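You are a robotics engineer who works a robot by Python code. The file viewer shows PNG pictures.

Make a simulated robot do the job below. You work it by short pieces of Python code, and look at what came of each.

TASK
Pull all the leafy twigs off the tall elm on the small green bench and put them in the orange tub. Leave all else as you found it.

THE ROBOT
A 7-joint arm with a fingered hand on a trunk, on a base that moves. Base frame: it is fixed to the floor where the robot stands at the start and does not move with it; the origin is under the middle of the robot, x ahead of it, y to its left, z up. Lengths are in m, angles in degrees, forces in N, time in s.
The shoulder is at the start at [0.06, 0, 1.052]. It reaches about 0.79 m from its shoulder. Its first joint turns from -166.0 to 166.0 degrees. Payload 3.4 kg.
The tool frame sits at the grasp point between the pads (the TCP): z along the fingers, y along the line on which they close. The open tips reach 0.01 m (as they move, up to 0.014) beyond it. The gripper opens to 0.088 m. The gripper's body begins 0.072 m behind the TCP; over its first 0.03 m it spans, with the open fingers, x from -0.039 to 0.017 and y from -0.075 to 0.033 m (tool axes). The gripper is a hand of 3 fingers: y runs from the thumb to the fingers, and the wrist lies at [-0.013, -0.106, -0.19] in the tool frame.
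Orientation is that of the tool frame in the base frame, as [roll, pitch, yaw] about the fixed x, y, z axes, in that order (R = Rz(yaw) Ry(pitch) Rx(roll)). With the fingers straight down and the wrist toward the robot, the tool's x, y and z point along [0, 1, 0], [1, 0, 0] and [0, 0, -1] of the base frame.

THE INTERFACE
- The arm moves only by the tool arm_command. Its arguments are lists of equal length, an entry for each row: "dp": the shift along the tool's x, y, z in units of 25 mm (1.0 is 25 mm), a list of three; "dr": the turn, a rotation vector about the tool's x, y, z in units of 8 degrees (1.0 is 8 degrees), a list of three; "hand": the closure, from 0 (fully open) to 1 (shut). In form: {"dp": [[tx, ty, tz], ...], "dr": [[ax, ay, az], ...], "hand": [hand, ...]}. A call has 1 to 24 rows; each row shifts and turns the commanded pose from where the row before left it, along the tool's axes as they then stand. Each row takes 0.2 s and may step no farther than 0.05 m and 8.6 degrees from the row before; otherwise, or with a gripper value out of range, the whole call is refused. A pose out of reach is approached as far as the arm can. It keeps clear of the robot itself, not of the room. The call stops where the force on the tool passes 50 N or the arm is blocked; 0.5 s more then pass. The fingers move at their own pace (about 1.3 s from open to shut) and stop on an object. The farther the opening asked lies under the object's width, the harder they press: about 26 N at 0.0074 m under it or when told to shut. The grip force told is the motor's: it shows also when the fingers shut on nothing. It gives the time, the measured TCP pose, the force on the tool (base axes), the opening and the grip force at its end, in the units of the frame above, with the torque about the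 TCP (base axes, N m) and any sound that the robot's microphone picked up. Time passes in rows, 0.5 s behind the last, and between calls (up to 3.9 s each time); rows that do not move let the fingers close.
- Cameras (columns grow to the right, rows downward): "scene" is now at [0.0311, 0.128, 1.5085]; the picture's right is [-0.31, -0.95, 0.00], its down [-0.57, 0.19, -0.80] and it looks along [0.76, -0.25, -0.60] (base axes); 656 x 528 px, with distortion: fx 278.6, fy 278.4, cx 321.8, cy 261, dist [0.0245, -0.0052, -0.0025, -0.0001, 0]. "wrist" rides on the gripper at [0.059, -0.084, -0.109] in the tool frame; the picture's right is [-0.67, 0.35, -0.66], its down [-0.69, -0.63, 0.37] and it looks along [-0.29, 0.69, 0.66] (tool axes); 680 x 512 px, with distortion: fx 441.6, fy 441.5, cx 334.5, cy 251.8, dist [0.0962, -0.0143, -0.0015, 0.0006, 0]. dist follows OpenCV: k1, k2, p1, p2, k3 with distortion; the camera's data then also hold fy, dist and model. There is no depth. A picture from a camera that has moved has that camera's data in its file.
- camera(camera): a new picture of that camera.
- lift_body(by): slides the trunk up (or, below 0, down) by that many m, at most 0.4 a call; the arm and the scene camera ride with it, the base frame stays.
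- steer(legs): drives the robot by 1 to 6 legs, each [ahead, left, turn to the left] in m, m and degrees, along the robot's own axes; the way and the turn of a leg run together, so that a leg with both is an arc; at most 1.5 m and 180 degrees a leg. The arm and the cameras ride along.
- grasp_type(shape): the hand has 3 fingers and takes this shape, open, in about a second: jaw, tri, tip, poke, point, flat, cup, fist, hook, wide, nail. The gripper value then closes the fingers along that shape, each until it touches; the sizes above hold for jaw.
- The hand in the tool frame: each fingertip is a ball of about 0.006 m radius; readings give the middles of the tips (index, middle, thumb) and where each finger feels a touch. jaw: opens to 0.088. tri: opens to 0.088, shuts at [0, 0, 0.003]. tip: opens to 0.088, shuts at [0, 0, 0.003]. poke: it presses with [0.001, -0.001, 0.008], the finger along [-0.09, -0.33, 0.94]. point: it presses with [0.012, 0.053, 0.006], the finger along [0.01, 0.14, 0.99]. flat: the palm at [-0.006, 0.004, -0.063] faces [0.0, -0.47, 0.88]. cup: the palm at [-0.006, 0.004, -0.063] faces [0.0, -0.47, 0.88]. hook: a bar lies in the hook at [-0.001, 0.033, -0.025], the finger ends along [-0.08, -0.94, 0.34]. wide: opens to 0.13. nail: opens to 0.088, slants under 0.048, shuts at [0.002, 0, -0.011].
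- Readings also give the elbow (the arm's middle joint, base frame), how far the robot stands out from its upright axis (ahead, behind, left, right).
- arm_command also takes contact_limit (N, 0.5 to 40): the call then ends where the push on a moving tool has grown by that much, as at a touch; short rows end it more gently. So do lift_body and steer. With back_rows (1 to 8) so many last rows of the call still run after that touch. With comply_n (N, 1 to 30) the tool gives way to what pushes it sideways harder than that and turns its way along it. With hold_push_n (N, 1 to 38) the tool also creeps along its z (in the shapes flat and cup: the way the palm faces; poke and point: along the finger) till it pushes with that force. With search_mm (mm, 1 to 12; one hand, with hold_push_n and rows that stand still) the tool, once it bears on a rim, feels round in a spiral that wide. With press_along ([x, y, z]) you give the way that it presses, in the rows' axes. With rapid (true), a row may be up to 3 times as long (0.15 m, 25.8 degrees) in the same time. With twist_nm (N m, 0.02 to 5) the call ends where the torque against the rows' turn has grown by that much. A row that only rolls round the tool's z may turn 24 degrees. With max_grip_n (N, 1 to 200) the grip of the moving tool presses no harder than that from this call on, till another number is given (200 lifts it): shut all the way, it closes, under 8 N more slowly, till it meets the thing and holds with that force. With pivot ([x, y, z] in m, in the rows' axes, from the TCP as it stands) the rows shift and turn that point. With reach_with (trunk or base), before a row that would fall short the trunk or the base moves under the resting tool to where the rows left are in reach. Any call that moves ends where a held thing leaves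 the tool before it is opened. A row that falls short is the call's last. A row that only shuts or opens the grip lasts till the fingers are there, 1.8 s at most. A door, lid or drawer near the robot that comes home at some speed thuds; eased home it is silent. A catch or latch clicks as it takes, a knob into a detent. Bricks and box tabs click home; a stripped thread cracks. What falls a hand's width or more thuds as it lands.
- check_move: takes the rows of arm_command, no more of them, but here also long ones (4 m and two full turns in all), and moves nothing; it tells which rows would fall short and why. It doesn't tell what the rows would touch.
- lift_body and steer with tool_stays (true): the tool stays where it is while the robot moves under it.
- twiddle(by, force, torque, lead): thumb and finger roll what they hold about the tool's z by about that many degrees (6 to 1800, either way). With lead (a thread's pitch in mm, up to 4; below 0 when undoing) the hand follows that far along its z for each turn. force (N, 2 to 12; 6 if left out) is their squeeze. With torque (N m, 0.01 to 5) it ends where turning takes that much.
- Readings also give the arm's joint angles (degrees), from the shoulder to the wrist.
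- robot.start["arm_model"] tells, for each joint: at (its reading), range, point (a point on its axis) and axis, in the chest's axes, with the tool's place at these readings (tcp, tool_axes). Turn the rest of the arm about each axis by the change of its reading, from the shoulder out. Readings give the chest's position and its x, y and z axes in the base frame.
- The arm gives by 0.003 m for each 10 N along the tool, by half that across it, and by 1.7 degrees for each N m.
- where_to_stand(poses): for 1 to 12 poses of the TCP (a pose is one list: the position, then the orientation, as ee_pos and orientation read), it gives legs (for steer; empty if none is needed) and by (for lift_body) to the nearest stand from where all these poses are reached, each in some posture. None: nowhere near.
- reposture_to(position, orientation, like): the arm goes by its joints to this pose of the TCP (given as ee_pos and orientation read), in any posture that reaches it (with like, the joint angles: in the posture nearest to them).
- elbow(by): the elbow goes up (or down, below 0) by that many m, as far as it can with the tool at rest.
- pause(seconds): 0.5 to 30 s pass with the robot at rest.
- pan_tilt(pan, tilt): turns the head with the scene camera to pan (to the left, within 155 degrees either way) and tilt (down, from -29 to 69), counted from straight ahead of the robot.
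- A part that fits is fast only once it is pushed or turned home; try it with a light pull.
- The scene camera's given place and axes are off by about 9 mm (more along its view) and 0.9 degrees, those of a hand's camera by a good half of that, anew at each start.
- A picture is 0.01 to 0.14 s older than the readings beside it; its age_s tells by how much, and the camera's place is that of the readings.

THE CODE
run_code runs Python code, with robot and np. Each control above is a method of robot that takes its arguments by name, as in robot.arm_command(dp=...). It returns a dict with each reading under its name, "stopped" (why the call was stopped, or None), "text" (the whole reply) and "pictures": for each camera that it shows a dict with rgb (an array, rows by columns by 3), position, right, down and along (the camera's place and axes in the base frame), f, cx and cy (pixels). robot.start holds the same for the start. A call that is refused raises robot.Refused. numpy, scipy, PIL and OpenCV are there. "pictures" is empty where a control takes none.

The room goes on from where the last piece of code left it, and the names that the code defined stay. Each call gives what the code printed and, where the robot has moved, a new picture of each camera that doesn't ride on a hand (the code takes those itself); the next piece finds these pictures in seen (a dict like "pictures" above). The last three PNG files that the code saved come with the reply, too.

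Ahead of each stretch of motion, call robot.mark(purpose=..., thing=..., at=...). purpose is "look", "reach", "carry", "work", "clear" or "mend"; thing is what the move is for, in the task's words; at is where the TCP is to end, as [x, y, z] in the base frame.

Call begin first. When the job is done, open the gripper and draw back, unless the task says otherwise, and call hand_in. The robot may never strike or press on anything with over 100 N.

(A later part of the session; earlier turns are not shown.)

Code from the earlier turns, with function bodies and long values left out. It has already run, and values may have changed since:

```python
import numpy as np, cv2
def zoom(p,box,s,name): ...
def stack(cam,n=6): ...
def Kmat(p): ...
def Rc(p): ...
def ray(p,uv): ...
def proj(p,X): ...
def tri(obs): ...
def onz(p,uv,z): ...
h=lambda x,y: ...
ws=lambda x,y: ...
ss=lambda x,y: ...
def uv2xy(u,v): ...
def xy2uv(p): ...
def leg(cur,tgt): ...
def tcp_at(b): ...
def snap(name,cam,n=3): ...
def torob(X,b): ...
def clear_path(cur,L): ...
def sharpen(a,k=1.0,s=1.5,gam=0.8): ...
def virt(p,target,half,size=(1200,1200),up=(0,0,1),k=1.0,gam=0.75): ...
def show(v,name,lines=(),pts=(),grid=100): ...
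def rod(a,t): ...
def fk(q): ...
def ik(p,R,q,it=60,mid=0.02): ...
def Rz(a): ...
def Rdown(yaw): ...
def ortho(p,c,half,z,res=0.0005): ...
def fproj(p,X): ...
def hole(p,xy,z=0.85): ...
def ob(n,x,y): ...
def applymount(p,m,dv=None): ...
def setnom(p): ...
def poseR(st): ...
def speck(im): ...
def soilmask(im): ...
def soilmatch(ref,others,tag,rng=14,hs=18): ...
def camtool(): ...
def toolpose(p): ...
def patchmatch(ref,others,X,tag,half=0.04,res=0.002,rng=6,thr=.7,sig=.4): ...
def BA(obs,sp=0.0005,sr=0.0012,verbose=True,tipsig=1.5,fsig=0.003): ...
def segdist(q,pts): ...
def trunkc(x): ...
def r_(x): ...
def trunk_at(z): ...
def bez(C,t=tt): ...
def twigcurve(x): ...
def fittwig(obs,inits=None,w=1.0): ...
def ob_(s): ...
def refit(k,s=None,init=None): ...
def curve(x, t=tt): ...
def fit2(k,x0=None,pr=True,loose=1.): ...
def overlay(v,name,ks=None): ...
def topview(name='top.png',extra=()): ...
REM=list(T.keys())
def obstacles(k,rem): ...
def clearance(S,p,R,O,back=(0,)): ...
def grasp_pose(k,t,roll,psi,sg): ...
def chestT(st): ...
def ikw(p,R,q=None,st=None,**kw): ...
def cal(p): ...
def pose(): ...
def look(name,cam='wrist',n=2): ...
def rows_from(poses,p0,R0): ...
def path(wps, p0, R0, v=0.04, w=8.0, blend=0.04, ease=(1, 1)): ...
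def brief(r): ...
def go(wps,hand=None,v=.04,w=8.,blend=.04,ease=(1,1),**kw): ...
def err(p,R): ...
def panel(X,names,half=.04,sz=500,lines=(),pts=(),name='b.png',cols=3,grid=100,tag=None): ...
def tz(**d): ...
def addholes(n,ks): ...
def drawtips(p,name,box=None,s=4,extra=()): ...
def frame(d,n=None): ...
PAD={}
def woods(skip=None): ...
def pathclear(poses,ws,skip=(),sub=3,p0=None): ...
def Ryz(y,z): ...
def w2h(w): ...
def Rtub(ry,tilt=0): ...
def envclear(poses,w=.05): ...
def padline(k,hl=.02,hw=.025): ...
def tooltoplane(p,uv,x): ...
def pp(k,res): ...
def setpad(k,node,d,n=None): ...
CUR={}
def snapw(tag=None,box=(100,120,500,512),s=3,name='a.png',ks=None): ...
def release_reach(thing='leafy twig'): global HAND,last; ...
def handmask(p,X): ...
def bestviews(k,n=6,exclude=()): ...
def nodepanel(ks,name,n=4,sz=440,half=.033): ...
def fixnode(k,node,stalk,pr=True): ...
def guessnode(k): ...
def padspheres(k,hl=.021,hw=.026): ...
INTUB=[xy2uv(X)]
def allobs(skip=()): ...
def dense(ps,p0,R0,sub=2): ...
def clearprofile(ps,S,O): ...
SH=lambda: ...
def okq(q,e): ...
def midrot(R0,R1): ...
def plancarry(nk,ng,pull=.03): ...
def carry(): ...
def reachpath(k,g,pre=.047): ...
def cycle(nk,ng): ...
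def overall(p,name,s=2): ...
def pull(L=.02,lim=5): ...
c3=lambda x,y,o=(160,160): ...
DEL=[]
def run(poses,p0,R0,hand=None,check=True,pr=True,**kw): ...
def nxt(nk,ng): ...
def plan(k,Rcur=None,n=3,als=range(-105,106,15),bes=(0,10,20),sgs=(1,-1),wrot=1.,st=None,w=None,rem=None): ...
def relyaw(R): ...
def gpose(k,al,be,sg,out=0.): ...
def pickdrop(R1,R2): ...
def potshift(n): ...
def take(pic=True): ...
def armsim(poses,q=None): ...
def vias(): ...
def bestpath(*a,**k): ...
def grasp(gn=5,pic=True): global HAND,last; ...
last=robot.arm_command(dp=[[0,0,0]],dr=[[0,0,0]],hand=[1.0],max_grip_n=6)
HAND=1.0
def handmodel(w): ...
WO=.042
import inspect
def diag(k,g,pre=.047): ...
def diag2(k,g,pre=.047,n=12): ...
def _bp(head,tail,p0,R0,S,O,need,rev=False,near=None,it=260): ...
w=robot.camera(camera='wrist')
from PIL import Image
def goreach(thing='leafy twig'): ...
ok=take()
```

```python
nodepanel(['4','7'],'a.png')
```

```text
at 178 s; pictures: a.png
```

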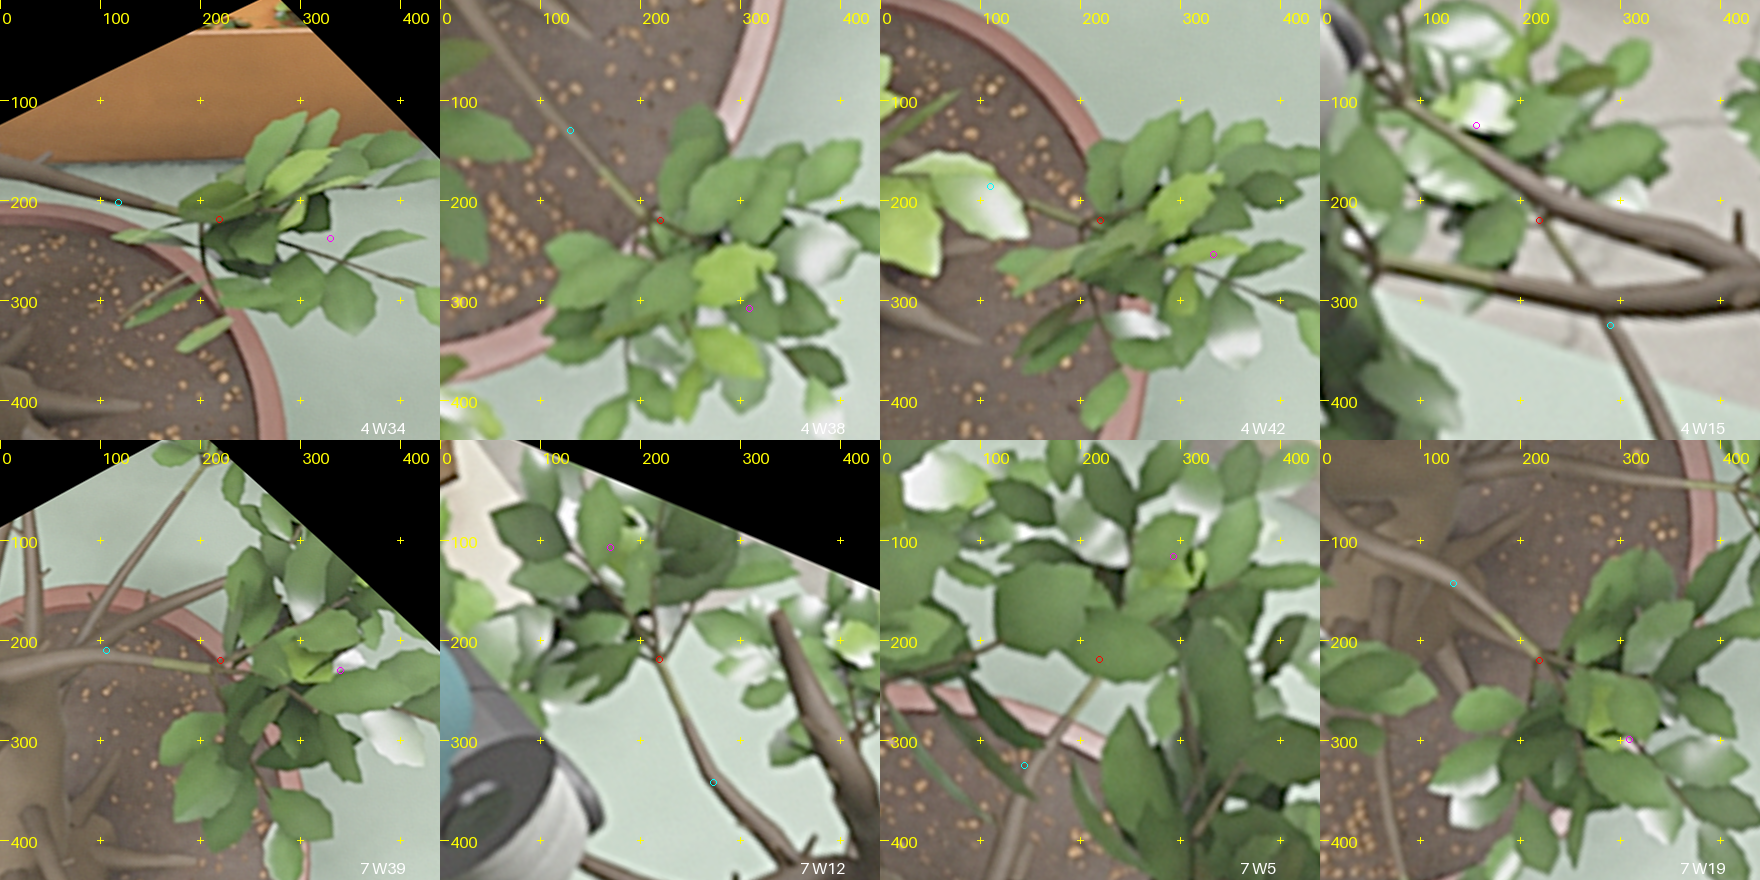

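```python
fixnode('4',{'W34':(203,218),'W38':(208,214),'W42':(206,224)},{'W42':(150,204),'W38':(165,170)})
fixnode('7',{'W39':(222,228)},{'W39':(160,222)})
for k in('4','7','17'): pp(k,plan(k,pose()[1],n=5,wrot=.3,als=range(-90,91,10),bes=(0,5,10,15,20)))
```

```text
4 cost 3.4 node [ 0.6586 -0.1304  0.9283] dn [1.2 1.9 0.8] dc [-2.2 -1.2  1.1] az 169 el 14 sd [0.5 0.5 0.8]
7 cost 5.0 node [ 0.6881 -0.1756  1.0105] dn [ 2.4 -2.4 -1. ] dc [ 0.  -0.4 -0.8] az 199 el 20 sd [0.5 0.5 0.9]
 4 c -5.9 al -60 be 10 sg 1 clear 0.022 yaw -67 flange 46 rot 11 [41. 56. 10. 66. 32. 67. 47.]
 4 c -5.4 al -60 be 15 sg 1 clear 0.023 yaw -74 flange 42 rot 11 [40. 52. 10. 70. 29. 63. 49.]
 4 c -5.3 al -70 be 5 sg 1 clear 0.021 yaw -58 flange 53 rot 11 [44. 54. 10. 75. 42. 62. 44.]
 4 c -5.2 al -70 be 10 sg 1 clear 0.021 yaw -70 flange 49 rot 8 [43. 50. 11. 78. 38. 58. 47.]
 4 c -5.1 al -70 be 0 sg 1 clear 0.020 yaw -42 flange 58 rot 15 [44. 57.  9. 72. 46. 67. 41.]
 7 c -4.4 al -80 be 5 sg 1 clear 0.021 yaw -25 flange 56 rot 26 [37. 49. 10. 69. 41. 77. 38.]
 7 c -4.3 al -80 be 10 sg 1 clear 0.021 yaw -37 flange 52 rot 24 [37. 45. 10. 73. 38. 72. 40.]
 7 c -3.8 al -80 be 15 sg 1 clear 0.021 yaw -46 flange 48 rot 23 [36. 41. 10. 76. 35. 68. 42.]
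 7 c -3.7 al -70 be 20 sg 1 clear 0.023 yaw -48 flange 40 rot 31 [33. 42. 10. 71. 27. 70. 41.]
 7 c -3.5 al -90 be 5 sg 1 clear 0.021 yaw -26 flange 60 rot 21 [40. 43. 11. 80. 48. 69. 38.]
17 c -5.0 al 50 be 10 sg 1 clear 0.019 yaw 45 flange 39 rot 174 [-11.  50.   2.  67. -37.  69. -44.]
17 c -4.5 al 50 be 15 sg 1 clear 0.020 yaw 50 flange 34 rot 173 [ -9.  46.   3.  70. -34.  64. -46.]
17 c -3.5 al 50 be 20 sg 1 clear 0.021 yaw 54 flange 29 rot 173 [ -7.  43.   3.  74. -31.  60. -49.]
17 c -2.6 al 60 be 20 sg 1 clear 0.013 yaw 59 flange 33 rot 163 [ -9.  39.   2.  82. -35.  52. -52.]
17 c -1.9 al 60 be 15 sg 1 clear 0.011 yaw 54 flange 37 rot 164 [-11.  42.   1.  80. -40.  56. -48.]
at 178 s; pictures: none, as the robot has not moved
```

```python
def release_reach(thing='leafy twig'):
    global last,HAND
    robot.mark(purpose='clear',thing='leafy twig in the orange tub',at=CUR['p0'].tolist())
    last=robot.arm_command(dp=[[0,0,0]],dr=[[0,0,0]],hand=[w2h(WO)]); HAND=w2h(WO); print({k:last.get(k) for k in('t','grip_width','touch','heard','stopped')})
    if any(t is not None and abs(t[1])<.03 for t in (last.get('touch') or [])): print('still touching'); snapw(box=(160,160,480,512)); return None
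    robot.mark(purpose='reach',thing=thing,at=CUR['pg'].tolist())
    r=run(CUR['ps'],CUR['p0'],CUR['R0'])
    if r: print(err(*CUR['ps'][-1]))
    return r
print(np.round(INTUB,3))
nxt('4',(-60,10,1))
```

```text
[[0.113 0.517]
 [0.165 0.445]
 [0.255 0.48 ]
 [0.165 0.55 ]
 [0.21  0.515]
 [0.065 0.515]
 [0.065 0.475]
 [0.26  0.555]
 [0.065 0.555]
 [0.16  0.475]]
drop (0.21, 0.555, 0, 30, 25, 23) yaw -80 cost 5.6
rows 20 L 0.79 via [[0.66, -0.19, 1.11], [0.7, -0.28, 1.1]] clear 15 {'wall': 34, 'rim': 27, 'floor': 21} {'arm_tree': 112, 'arm_wall': 14, 'ikerr': np.float64(0.0), 'j4': (75, 104), 'j6': (14, 70), 'j7': 166, 'lean': 25}
{'t': 182.8, 'stopped': None, 'grip_width': 0.0147, 'grasp_force': 5.7, 'touch': [[0.0061, 0.0082, 0.0035], [-0.0074, 0.0052, 0.0029], [0.0006, -0.0133, 0.0017]], 'heard': None, 'wrist_force': [0.0, 0.2, -0.2], 'joint angles': [-34.2, 49.8, 1.3, 96.4, -19.1, 12.5, 150.7]} (array([-1.6, -0.3, -1. ]), array([-0.1, -0.4, -0.1]))
rows 21 L 0.83 via [[0.71, -0.29, 1.1], [0.68, -0.16, 1.11]] clear 24 {'wall': 34, 'rim': 36, 'floor': 36} {'arm_tree': 98, 'arm_wall': 15, 'ikerr': np.float64(0.0001), 'j4': (52, 106), 'j6': (14, 77), 'j7': 150, 'lean': 27}
{'t': 184.2, 'grip_width': 0.0408, 'touch': None, 'heard': None, 'stopped': None}
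{'t': 189.6, 'ee_pos': [0.6226, -0.0794, 0.9379], 'orientation': [-107.2, -12.4, -160.3], 'wrist_force': [0.1, -0.6, 0.6], 'torque': [0.0, 0.01, -0.01], 'grip_width': 0.041, 'grasp_force': 0.1, 'fingertips': [[0.0052, 0.0268, 0.004], [-0.0083, 0.0269, 0.004], [-0.0005, -0.0276, 0.0025]], 'joint angles': [52.7, 63.4, 26.0, 56.1, 14.5, 71.5, 52.6], 'elbow': [0.9123, 0.0725, 1.1914], "joints allow a turn about the tool's z of": [20.0, -120.0]}
(array([-0.7,  1. ,  0.3]), array([-0.1,  0.3, -0.3]))
view W43
[(array([2.4, 0.5, 3.8]), array([-0.21, -0.26,  0.31])), (array([ 0.1, -0.5, -0.4]), array([-0.33,  0.13,  0.11]))]
at 190 s; pictures: scene, a.png
```

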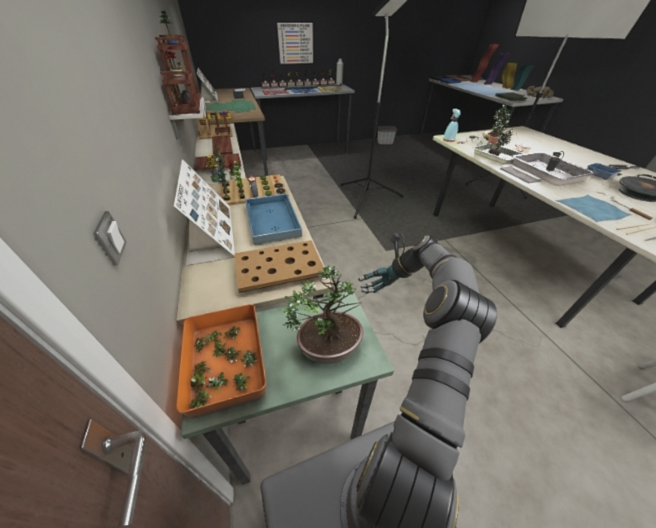

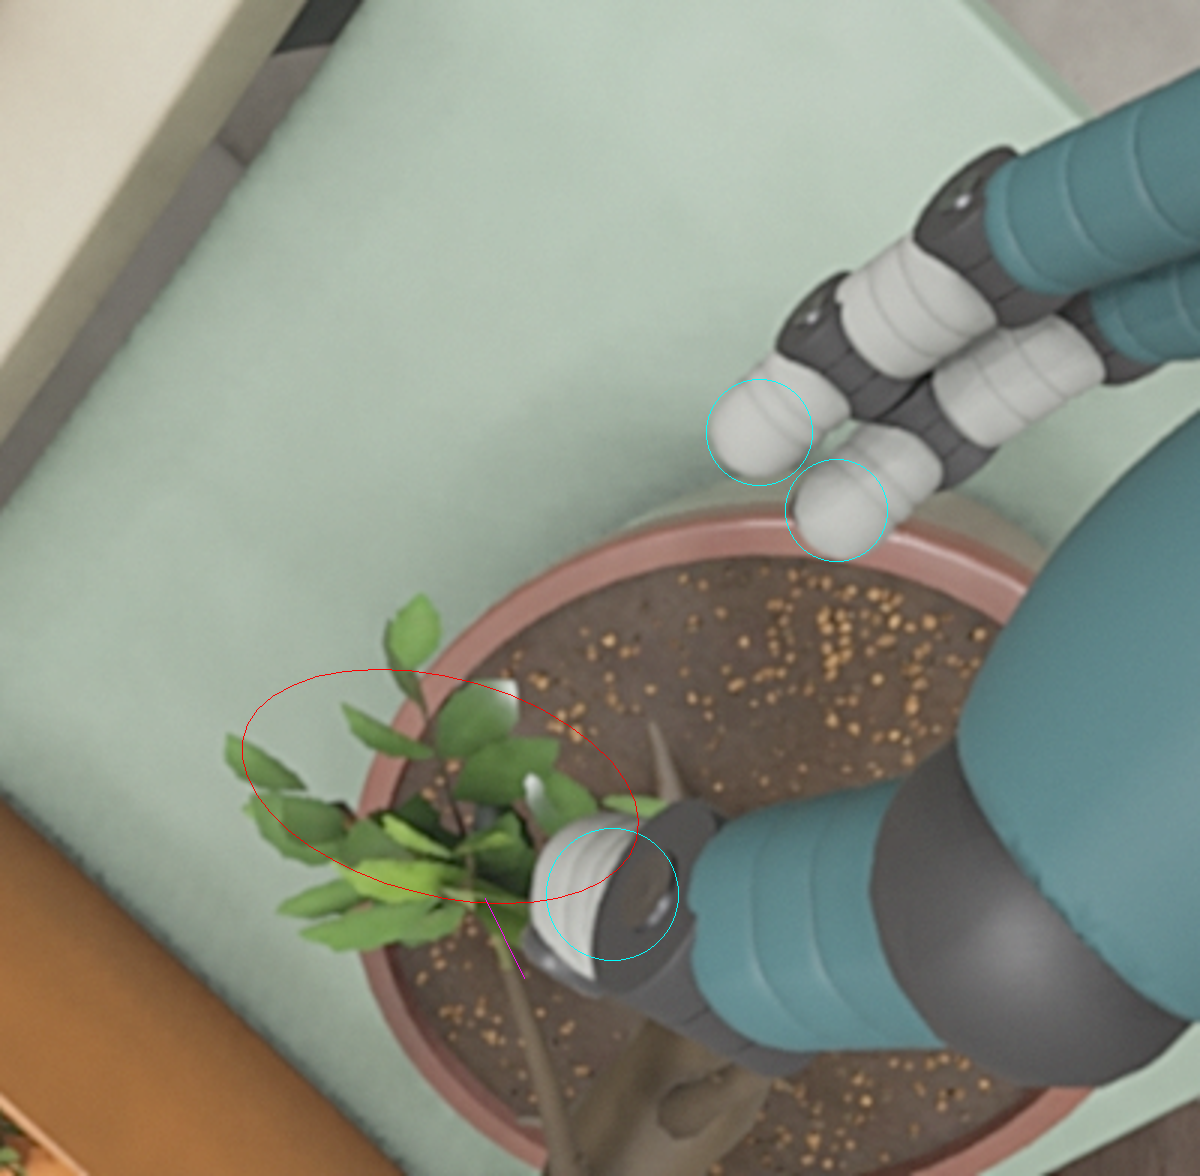

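```python
ok=take(); print(ok,REM)
if ok:
    for k in('7','17'): pp(k,plan(k,None,n=6,wrot=0,als=range(-90,91,10),bes=(0,10,20)))
```

```text
(array([-1.1, -0.5,  0.8]), array([ 0.1, -0.3, -0. ])) {'t': 192.0, 'stopped': None, 'touch': None, 'heard': None, 'wrist_force': [0.6, -0.4, -0.1]}
view W44
{'t': 193.7, 'stopped': None, 'grip_width': 0.0125, 'grasp_force': 5.6, 'fingertips': [[0.0051, 0.0117, 0.0042], [-0.009, 0.0112, 0.0038], [-0.0014, -0.0176, 0.0031]], 'touch': [[0.0054, 0.0079, 0.0037], [-0.0097, 0.007, 0.0024], [-0.0006, -0.0137, 0.0032]], 'heard': 'pop', 'mean force': [-0.02, 0.2, 0.0], 'torque': [0.01, 0.0, 0.0]}
view W45
True ['9', '7', '12', '14', '15', '16', '17', '18']
 7 c -4.3 al -80 be 10 sg 1 clear 0.021 yaw -37 flange 52 rot 0 [37. 45. 10. 73. 38. 72. 40.]
 7 c -3.8 al -70 be 20 sg 1 clear 0.023 yaw -48 flange 40 rot 0 [33. 42. 10. 71. 27. 71. 41.]
 7 c -3.4 al -90 be 10 sg 1 clear 0.021 yaw -39 flange 55 rot 0 [40. 40. 11. 83. 45. 65. 40.]
 7 c -3.2 al -90 be 0 sg 1 clear 0.021 yaw -12 flange 64 rot 0 [41. 47. 10. 77. 51. 74. 36.]
 7 c -2.9 al -80 be 20 sg 1 clear 0.021 yaw -53 flange 43 rot 0 [35. 38. 10. 79. 32. 64. 44.]
 7 c -2.0 al -90 be 20 sg 1 clear 0.020 yaw -58 flange 47 rot 0 [38. 34. 11. 88. 38. 57. 47.]
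17 c -6.9 al 50 be 10 sg 1 clear 0.019 yaw 45 flange 39 rot 0 [-11.  49.   2.  67. -38.  69. -44.]
17 c -5.3 al 50 be 20 sg 1 clear 0.021 yaw 54 flange 29 rot 0 [ -7.  43.   3.  74. -31.  60. -49.]
17 c -4.2 al 60 be 20 sg 1 clear 0.013 yaw 59 flange 33 rot 0 [ -9.  39.   2.  83. -35.  52. -52.]
17 c -2.9 al 60 be 10 sg 1 clear 0.009 yaw 48 flange 42 rot 0 [-13.  44.   1.  78. -43.  60. -44.]
17 c -2.6 al 60 be 0 sg 1 clear 0.009 yaw 28 flange 51 rot 0 [-16.  51.   1.  72. -50.  69. -39.]
17 c 3.5 al 70 be 20 sg 1 clear 0.003 yaw 64 flange 36 rot 0 [-11.  35.   1.  91. -41.  45. -54.]
at 194 s; pictures: scene, a.png, b.png
```

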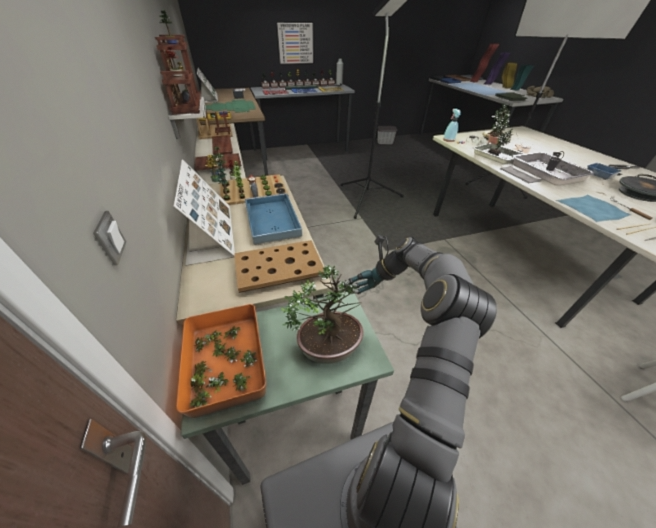

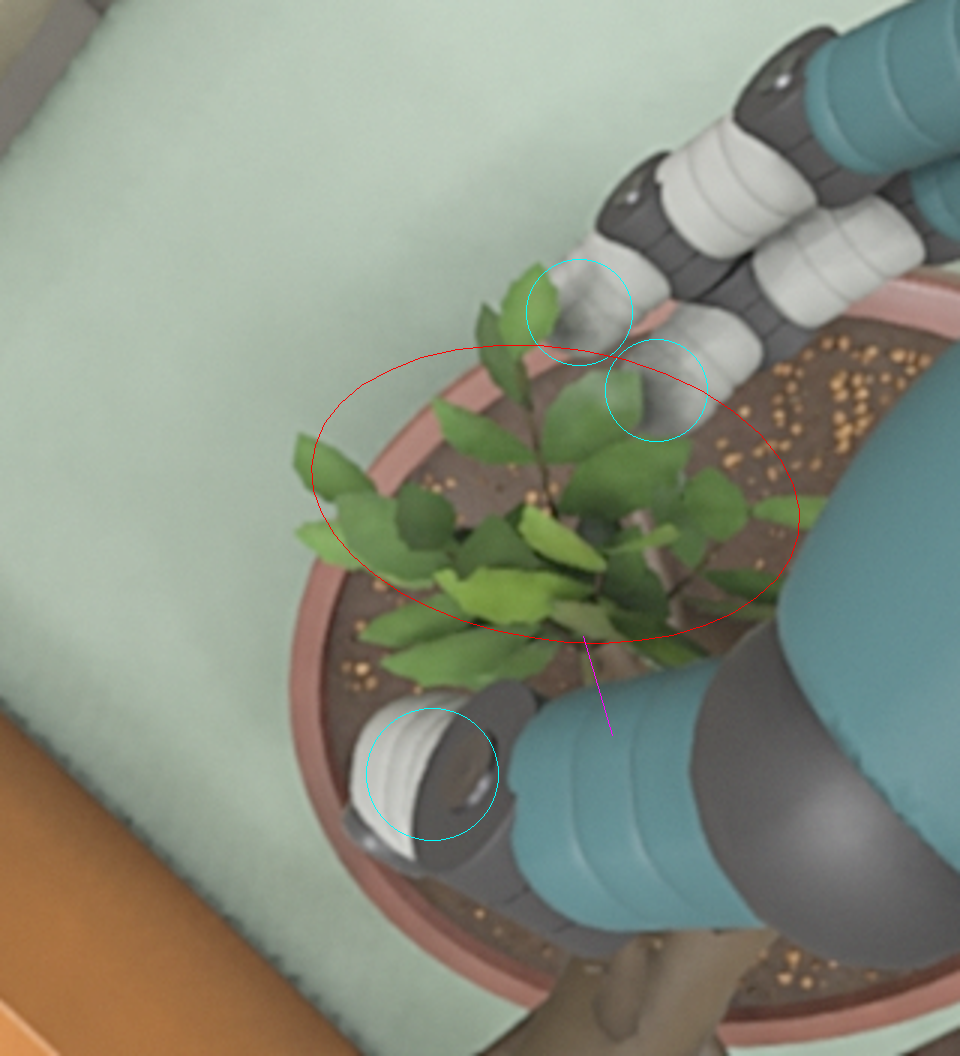

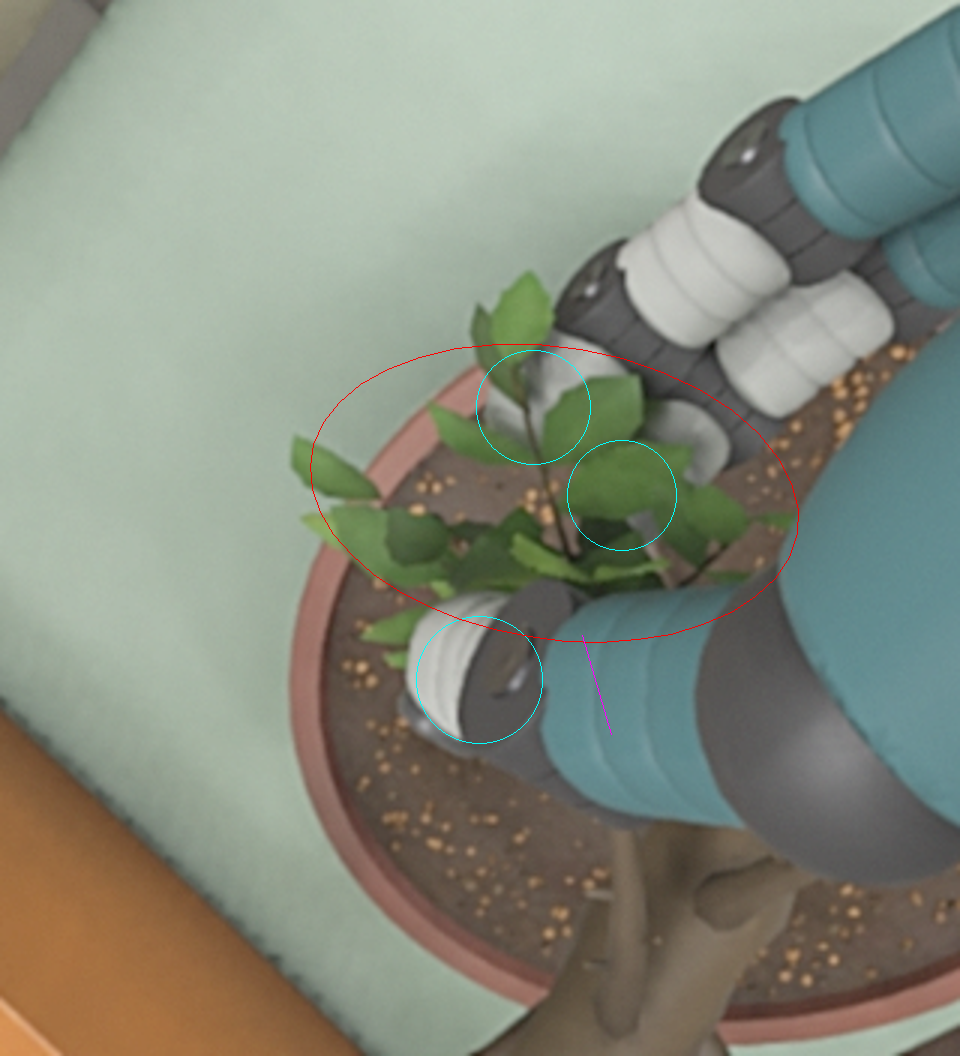

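```python
for k in REM: print(k,PAD[k][0].round(3),xy2uv(PAD[k][0]).round(3),'az %.0f el %.0f'%(np.degrees(np.arctan2(PAD[k][1][1,0],PAD[k][1][0,0]))%360,np.degrees(np.arcsin(PAD[k][1][2,0]))))
pp('7',plan('7',None,n=6,wrot=0,als=range(0,101,10),bes=(0,10,20),rem=['7']))
```

```text
9 [ 0.792 -0.149  1.058] [0.246 0.183] az 14 el 40
7 [ 0.671 -0.181  1.017] [0.123 0.156] az 199 el 20
12 [ 0.834 -0.17   0.979] [0.272 0.221] az 360 el 8
14 [ 0.804 -0.211  1.019] [0.227 0.244] az 327 el 20
15 [ 0.771 -0.254  1.002] [0.178 0.267] az 289 el 18
16 [ 0.808 -0.258  0.941] [0.209 0.286] az 309 el 11
17 [ 0.696 -0.244  0.965] [0.116 0.223] az 239 el 21
18 [ 0.759 -0.276  0.921] [0.158 0.28 ] az 278 el 9
 7 c -3.6 al 90 be 10 sg 1 clear 0.022 yaw 15 flange 52 rot 0 [-10.  45.  -0.  72. -49.  73. -41.]
 7 c -3.2 al 80 be 20 sg 1 clear 0.022 yaw 29 flange 40 rot 0 [ -5.  43.   1.  69. -38.  71. -43.]
 7 c -2.6 al 100 be 10 sg 1 clear 0.019 yaw 17 flange 56 rot 0 [-11.  40.  -1.  82. -56.  65. -41.]
 7 c -2.4 al 100 be 0 sg 1 clear 0.017 yaw -12 flange 65 rot 0 [-14.  47.  -3.  77. -61.  73. -37.]
 7 c -2.3 al 90 be 20 sg 1 clear 0.023 yaw 34 flange 43 rot 0 [ -6.  39.   1.  78. -43.  64. -45.]
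 7 c -1.3 al 100 be 20 sg 1 clear 0.022 yaw 39 flange 46 rot 0 [ -8.  34.  -0.  86. -48.  58. -48.]
at 194 s; pictures: none, as the robot has not moved
```

```python
nxt('7',(-80,10,1))
```

```text
drop (0.11, 0.555, 1, 30, 27, 32) yaw -78 cost 5.8
rows 20 L 0.76 via [[0.59, -0.17, 1.05], [0.64, -0.27, 1.08]] clear 16 {'wall': 33, 'rim': 26, 'floor': 24} {'arm_tree': 86, 'arm_wall': 4, 'ikerr': np.float64(0.0001), 'j4': (46, 84), 'j6': (27, 76), 'j7': 141, 'lean': 40}
{'t': 198.9, 'stopped': None, 'grip_width': 0.0118, 'grasp_force': 6.0, 'touch': [[0.0052, 0.0073, 0.0034], [-0.009, 0.0058, 0.0036], [-0.0004, -0.0134, 0.003]], 'heard': None, 'wrist_force': [0.4, 0.1, 0.4], 'joint angles': [-25.8, 64.3, 5.5, 66.7, -18.0, 27.5, 139.0]} (array([3.2, 0.3, 0.5]), array([0.1, 0.1, 0.1]))
rows 18 L 0.67 via [[0.65, -0.33, 1.05], [0.62, -0.21, 1.04]] clear 23 {'wall': 33, 'rim': 35, 'floor': 38} {'arm_tree': 57, 'arm_wall': 8, 'ikerr': np.float64(0.0001), 'j4': (52, 81), 'j6': (27, 79), 'j7': 138, 'lean': 48}
{'t': 200.3, 'grip_width': 0.0427, 'touch': None, 'heard': None, 'stopped': None}
{'t': 205.2, 'ee_pos': [0.6461, -0.1368, 1.0229], 'orientation': [-104.1, -19.6, -150.8], 'wrist_force': [-0.1, -0.9, -0.2], 'torque': [0.0, -0.03, -0.03], 'grip_width': 0.0433, 'grasp_force': 0.1, 'fingertips': [[0.0053, 0.0283, 0.0027], [-0.0087, 0.0282, 0.0041], [0.0, -0.0297, 0.0022]], 'joint angles': [57.5, 57.5, 43.3, 61.5, 7.6, 74.3, 52.9], 'elbow': [0.9269, 0.0749, 1.2231], "joints allow a turn about the tool's z of": [30.0, -130.0]}
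(array([-0.2, -2.5, -0.7]), array([-0.5,  0.1,  0.3]))
view W46
[(array([ 1.9, -1.4,  2.9]), array([-0.49, -0.08,  0.37])), (array([-0.1, -0.3,  1.5]), array([-0.02, -0.08,  0.05]))]
at 205 s; pictures: scene, a.png
```

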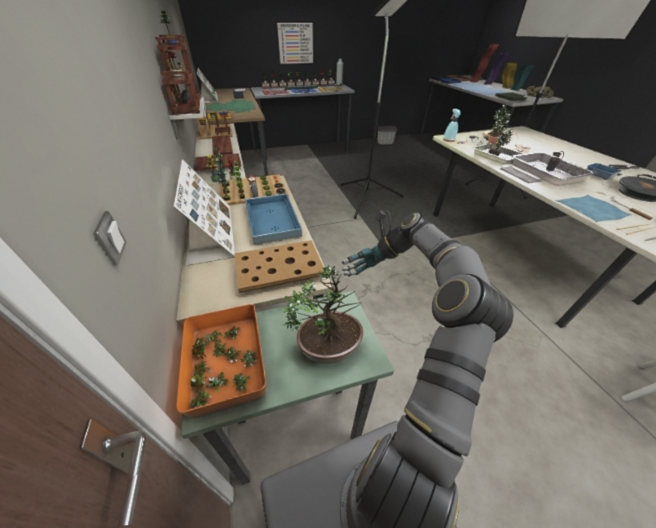

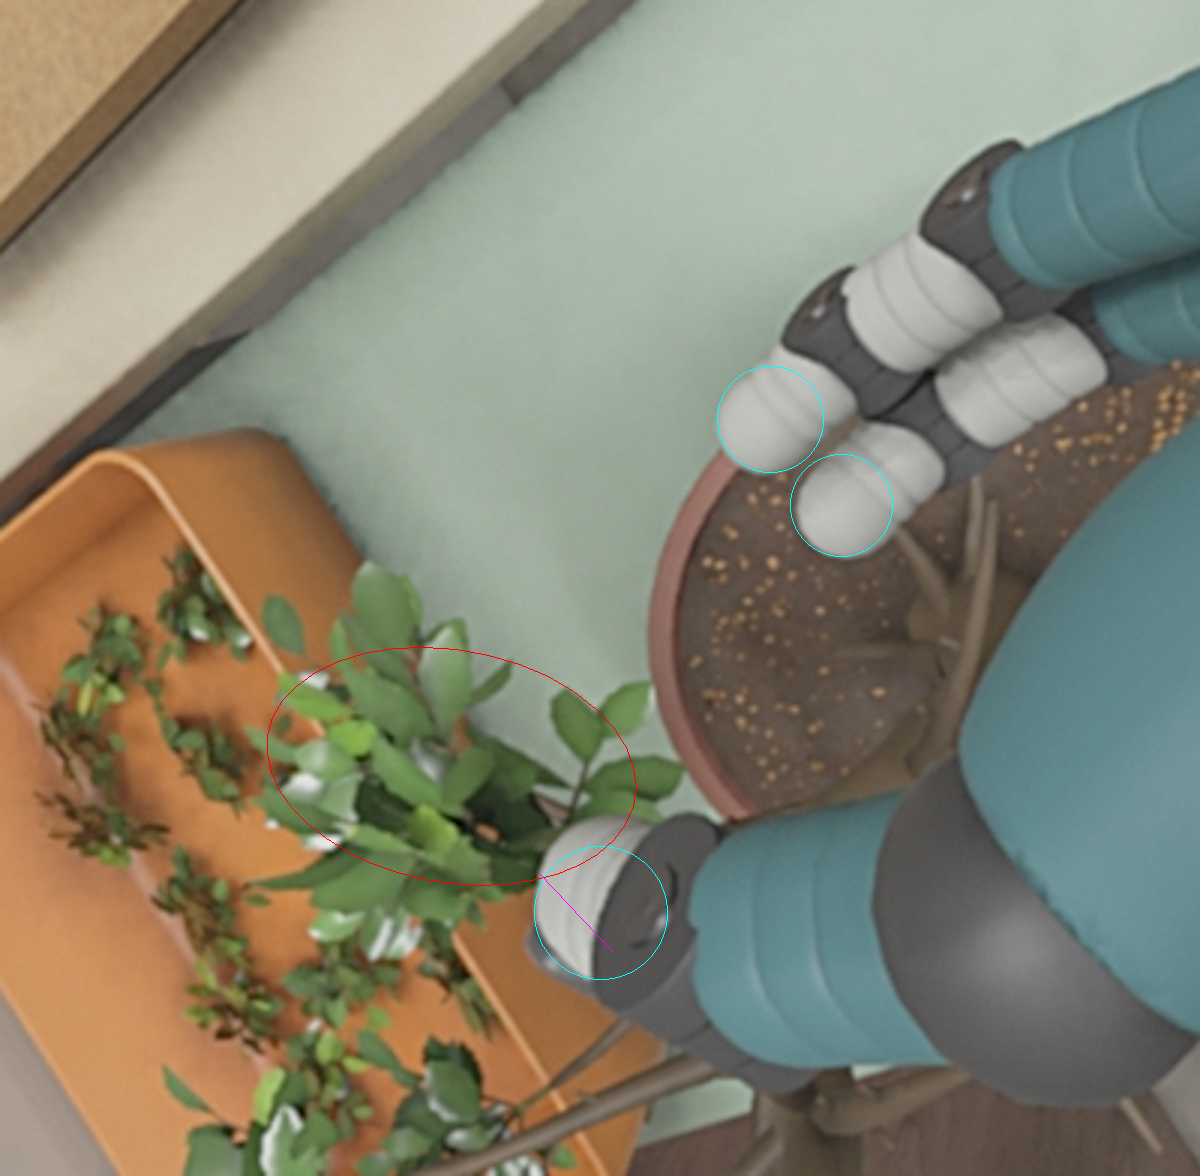

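```python
ok=take(); print(ok,REM)
if ok:
    for k in('17','15','18'): pp(k,plan(k,None,n=3,wrot=0,als=range(-90,91,10),bes=(0,10,20)))
    nodepanel(['17','15'],'c.png')
```

```text
(array([-0.3,  0.4,  0.4]), array([ 0.1, -0.2,  0.1])) {'t': 207.6, 'stopped': None, 'touch': None, 'heard': None, 'wrist_force': [-0.4, -0.8, -0.3]}
view W47
{'t': 209.4, 'stopped': None, 'grip_width': 0.0174, 'grasp_force': 5.9, 'fingertips': [[0.0045, 0.0124, 0.0029], [-0.0089, 0.0119, 0.0034], [-0.0001, -0.0163, 0.0023]], 'touch': [[0.0051, 0.0094, 0.0025], [-0.0092, 0.0067, 0.0011], [-0.0002, -0.0132, 0.0043]], 'heard': None, 'mean force': [-0.18, 0.41, 0.14], 'torque': [-0.04, -0.01, 0.01]}
view W48
{'t': 210.6, 'stopped': None, 'grip_width': 0.0155, 'grasp_force': 5.8, 'touch': [[0.005, 0.009, 0.0022], [-0.0092, 0.0064, 0.0027], [0.0006, -0.0134, 0.004]], 'heard': 'pop', 'wrist_force': [-0.2, -0.3, 0.0]} moved 15.3
True ['9', '12', '14', '15', '16', '17', '18']
17 c -6.9 al 50 be 10 sg 1 clear 0.019 yaw 45 flange 39 rot 0 [-11.  50.   2.  67. -38.  69. -44.]
17 c -5.3 al 50 be 20 sg 1 clear 0.021 yaw 54 flange 29 rot 0 [ -7.  43.   3.  74. -31.  60. -49.]
17 c -4.2 al 60 be 20 sg 1 clear 0.013 yaw 59 flange 33 rot 0 [ -9.  39.   2.  82. -35.  52. -52.]
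15 c -8.2 al 10 be 0 sg 1 clear 0.014 yaw 78 flange 43 rot 0 [-18.  41.   3.  77. -36.  78. -53.]
15 c -8.2 al 0 be 10 sg 1 clear 0.017 yaw 78 flange 33 rot 0 [-13.  43.   5.  69. -26.  82. -55.]
15 c -8.2 al 10 be 10 sg 1 clear 0.017 yaw 82 flange 33 rot 0 [-14.  36.   5.  80. -29.  73. -58.]
18 c -7.5 al 20 be 10 sg 1 clear 0.019 yaw 79 flange 43 rot 0 [-20.  55.   1.  68. -35.  74. -50.]
18 c -7.2 al 30 be 10 sg 1 clear 0.015 yaw 84 flange 43 rot 0 [-22.  49.   1.  79. -40.  65. -52.]
18 c -7.1 al 30 be 0 sg 1 clear 0.016 yaw 68 flange 53 rot 0 [-25.  55.   0.  75. -47.  72. -46.]
at 211 s; pictures: scene, a.png, b.png, c.png
```

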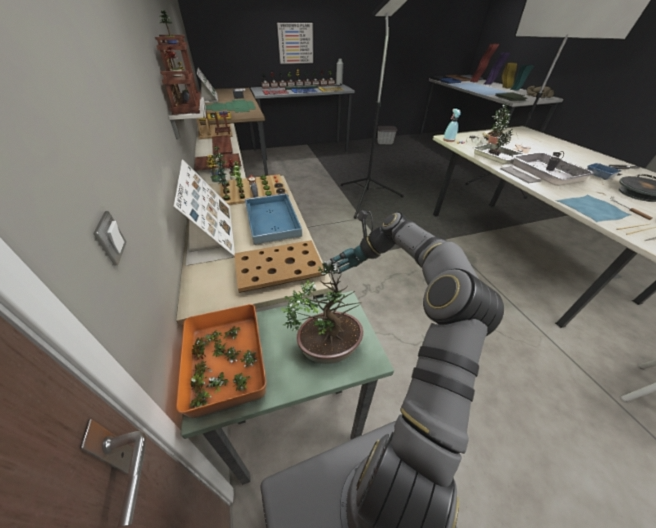

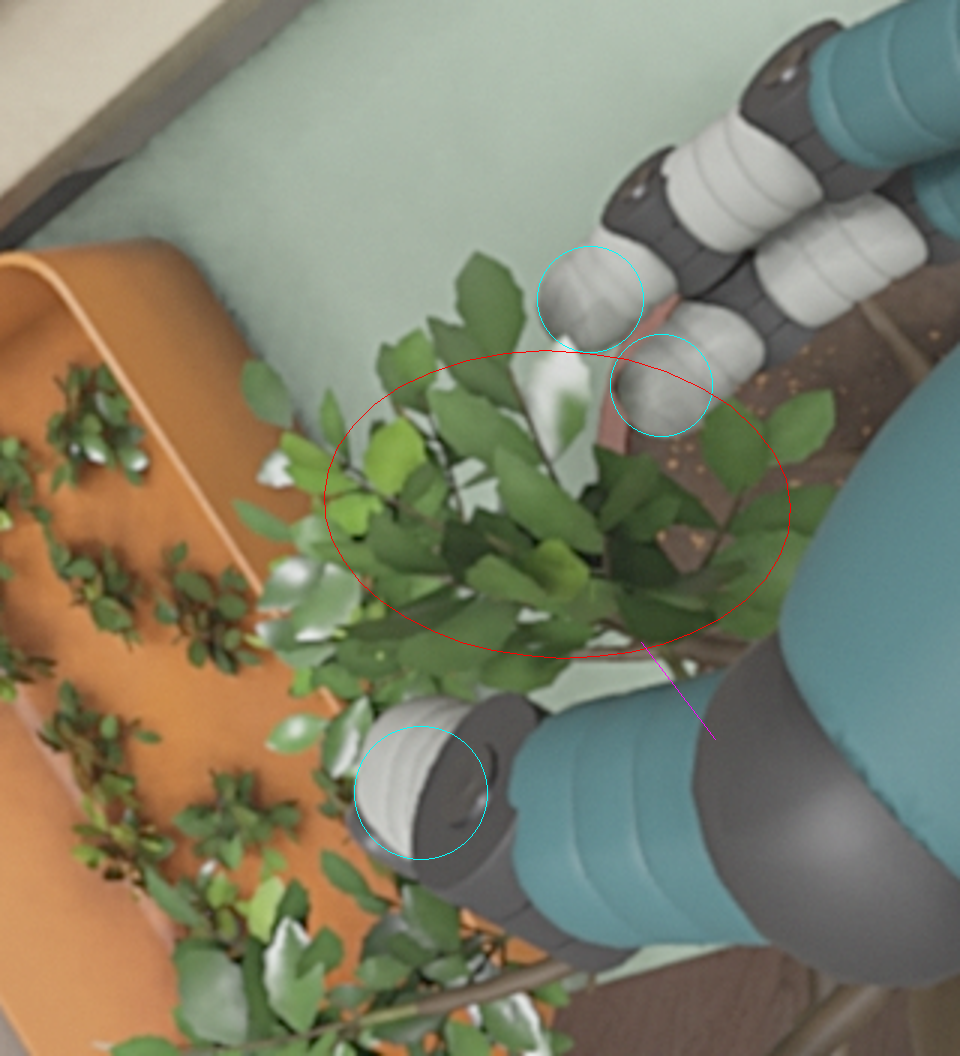

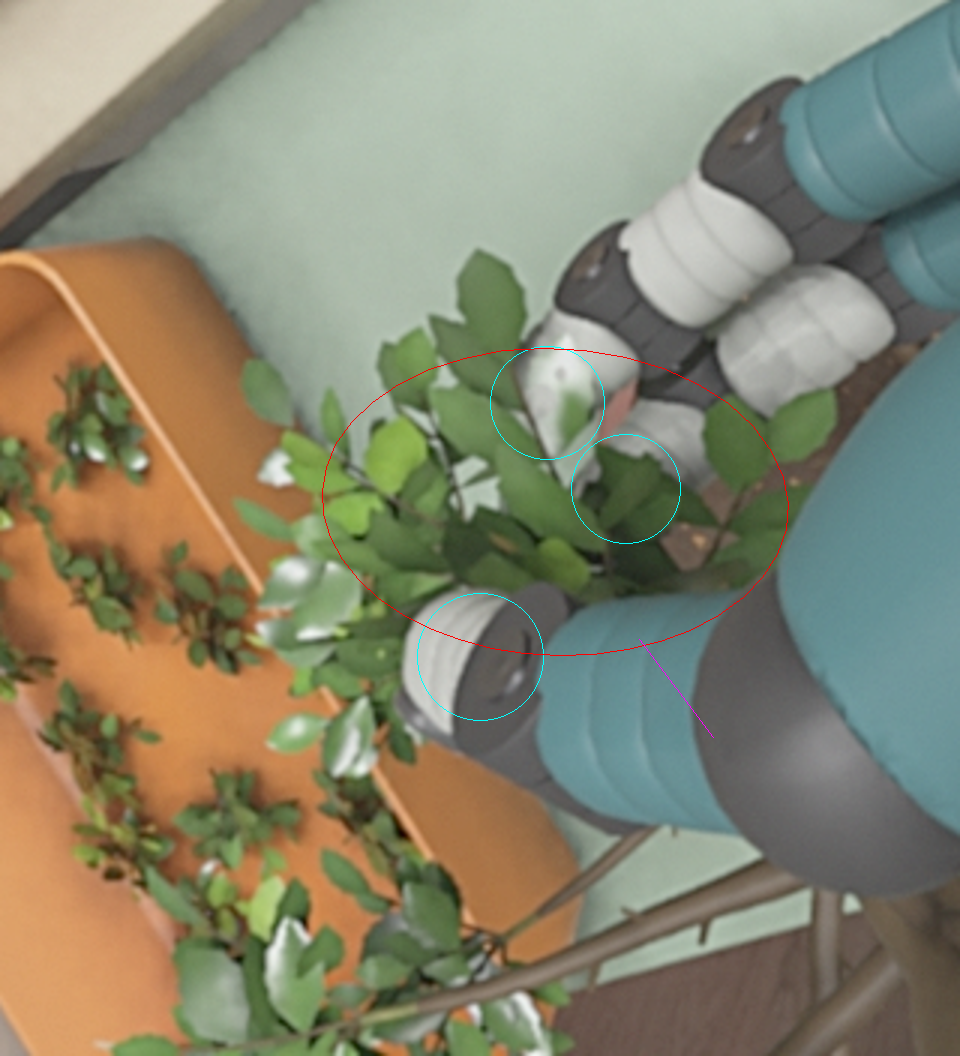

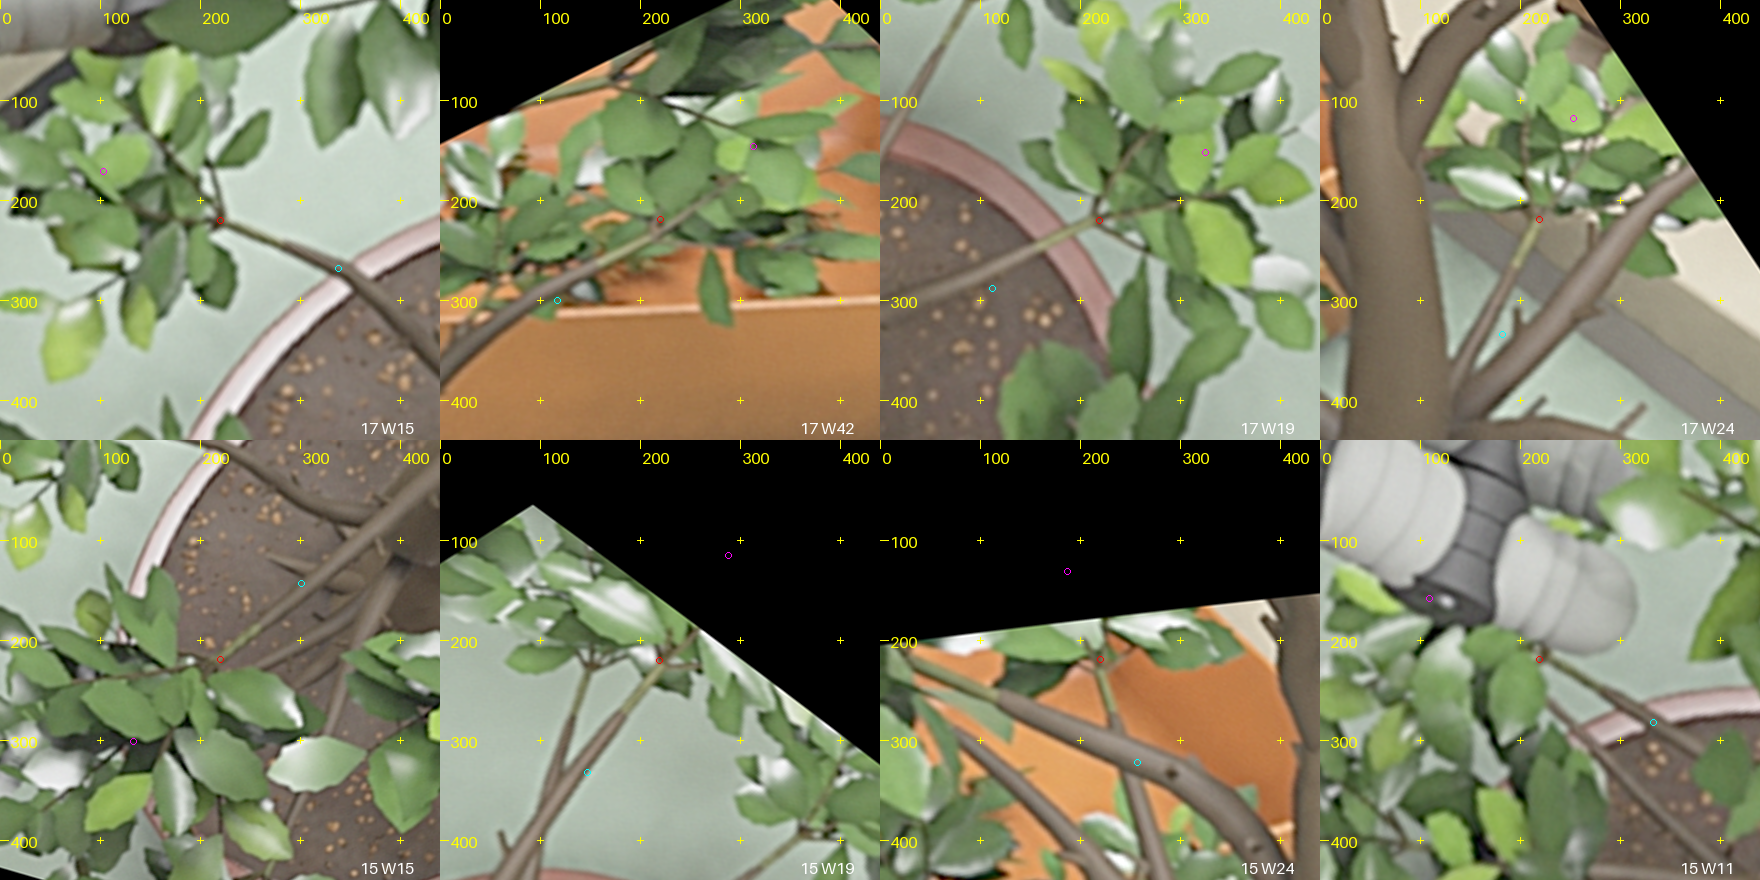

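```python
nxt('17',(50,10,1))
```

```text
drop (0.11, 0.44, 0.5, 15, 88, 92) yaw 10 cost 5.9
no path
rej -0.0063 {'arm_tree': -12, 'arm_wall': 146, 'ikerr': np.float64(0.0), 'j4': (61, 70), 'j6': (34, 71), 'j7': 57, 'lean': 54} {'wall': 137, 'rim': 26, 'floor': 26}
rej -0.0063 {'arm_tree': -12, 'arm_wall': 146, 'ikerr': np.float64(0.0), 'j4': (63, 69), 'j6': (34, 70), 'j7': 57, 'lean': 54} {'wall': 137, 'rim': 26, 'floor': 26}
rej -0.0063 {'arm_tree': -12, 'arm_wall': 146, 'ikerr': np.float64(0.0), 'j4': (63, 70), 'j6': (34, 70), 'j7': 57, 'lean': 53} {'wall': 137, 'rim': 26, 'floor': 26}
rej -0.0063 {'arm_tree': -12, 'arm_wall': 146, 'ikerr': np.float64(0.0), 'j4': (61, 70), 'j6': (34, 71), 'j7': 56, 'lean': 54} {'wall': 137, 'rim': 26, 'floor': 26}
no path (2)
[(array([ 0.3, -0.5,  1. ]), array([ 0.01, -0.19,  0.26])), (array([ 0.5, -0.6,  1.6]), array([ 0.01, -0.19,  0.23]))]
at 211 s; pictures: none, as the robot has not moved
```

```python
src=inspect.getsource(pickdrop)
src=src.replace("        if all(okq(","        if clearprofile([(p+[0,0,dz],R) for dz in(0,.06,.13)],handmodel(WO),allobs()).min()<.033: continue\n        q_,e_=ikw(p,R,np.radians([-25,50,-10,70,0,50,-np.clip(relyaw(R),-150,150)*.8]),it=40,mid=.01); ar=armsim([(p+[0,0,dz],R) for dz in(0,.06,.13)],q_)\n        if ar['arm_tree']<35 or ar['arm_wall']<5: continue\n        if all(okq(").replace("c[:400]","c[:900]")
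exec(src)
ps=plancarry('17',(50,10,1),pull=.012)
```

```text
drop (0.11, 0.44, 0.5, 15, 96, 87) yaw -1 cost 6.0
rows 18 L 0.46 via [[0.68, -0.3, 1.02]] clear 23 {'wall': 86, 'rim': 32, 'floor': 31} {'arm_tree': 52, 'arm_wall': 82, 'ikerr': np.float64(0.0), 'j4': (61, 73), 'j6': (34, 71), 'j7': 57, 'lean': 50}
at 211 s; pictures: none, as the robot has not moved
```

```python
cycle('17',(50,10,1)); print(DEL[-2:])
```

```text
{'t': 215.5, 'stopped': None, 'grip_width': 0.0155, 'grasp_force': 6.9, 'touch': [[0.0057, 0.0082, 0.0035], [-0.0085, 0.0062, 0.0026], [-0.0006, -0.0126, 0.0032]], 'heard': None, 'wrist_force': [0.0, 0.0, 0.2], 'joint angles': [-5.0, 64.5, 23.9, 69.7, -47.8, 33.4, 50.8]} (array([-1.3, -0.9,  1.3]), array([-0.3,  0.3, -0.1]))
rows 14 L 0.29 via [[0.77, -0.37, 0.94]] clear 24 {'wall': 77, 'rim': 33, 'floor': 37} {'arm_tree': 55, 'arm_wall': 38, 'ikerr': np.float64(0.0), 'j4': (44, 69), 'j6': (36, 87), 'j7': 48, 'lean': 61}
{'t': 216.9, 'grip_width': 0.0414, 'touch': None, 'heard': None, 'stopped': None}
{'t': 220.2, 'ee_pos': [0.712, -0.2898, 0.9788], 'orientation': [-113.3, 15.6, 17.6], 'wrist_force': [0.3, 0.4, 0.8], 'torque': [-0.01, 0.0, 0.0], 'grip_width': 0.0421, 'grasp_force': 0.1, 'fingertips': [[0.0053, 0.0269, 0.0029], [-0.0082, 0.028, 0.0042], [0.0001, -0.0275, 0.0023]], 'joint angles': [-3.0, 58.4, 28.9, 54.6, -57.7, 83.3, -38.2], 'elbow': [0.9587, -0.1538, 1.2159], "joints allow a turn about the tool's z of": [140.0, -20.0]}
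(array([-4.2, -1.1, -1.8]), array([ 0.4, -0.1, -0.2]))
view W49
[(array([2.6, 1.7, 1. ]), array([-0.42, -0.1 ,  0.28])), (array([-1.5,  0.3,  2.6]), array([ 0.09, -0.1 ,  0.36]))]
at 220 s; pictures: scene, a.png
```

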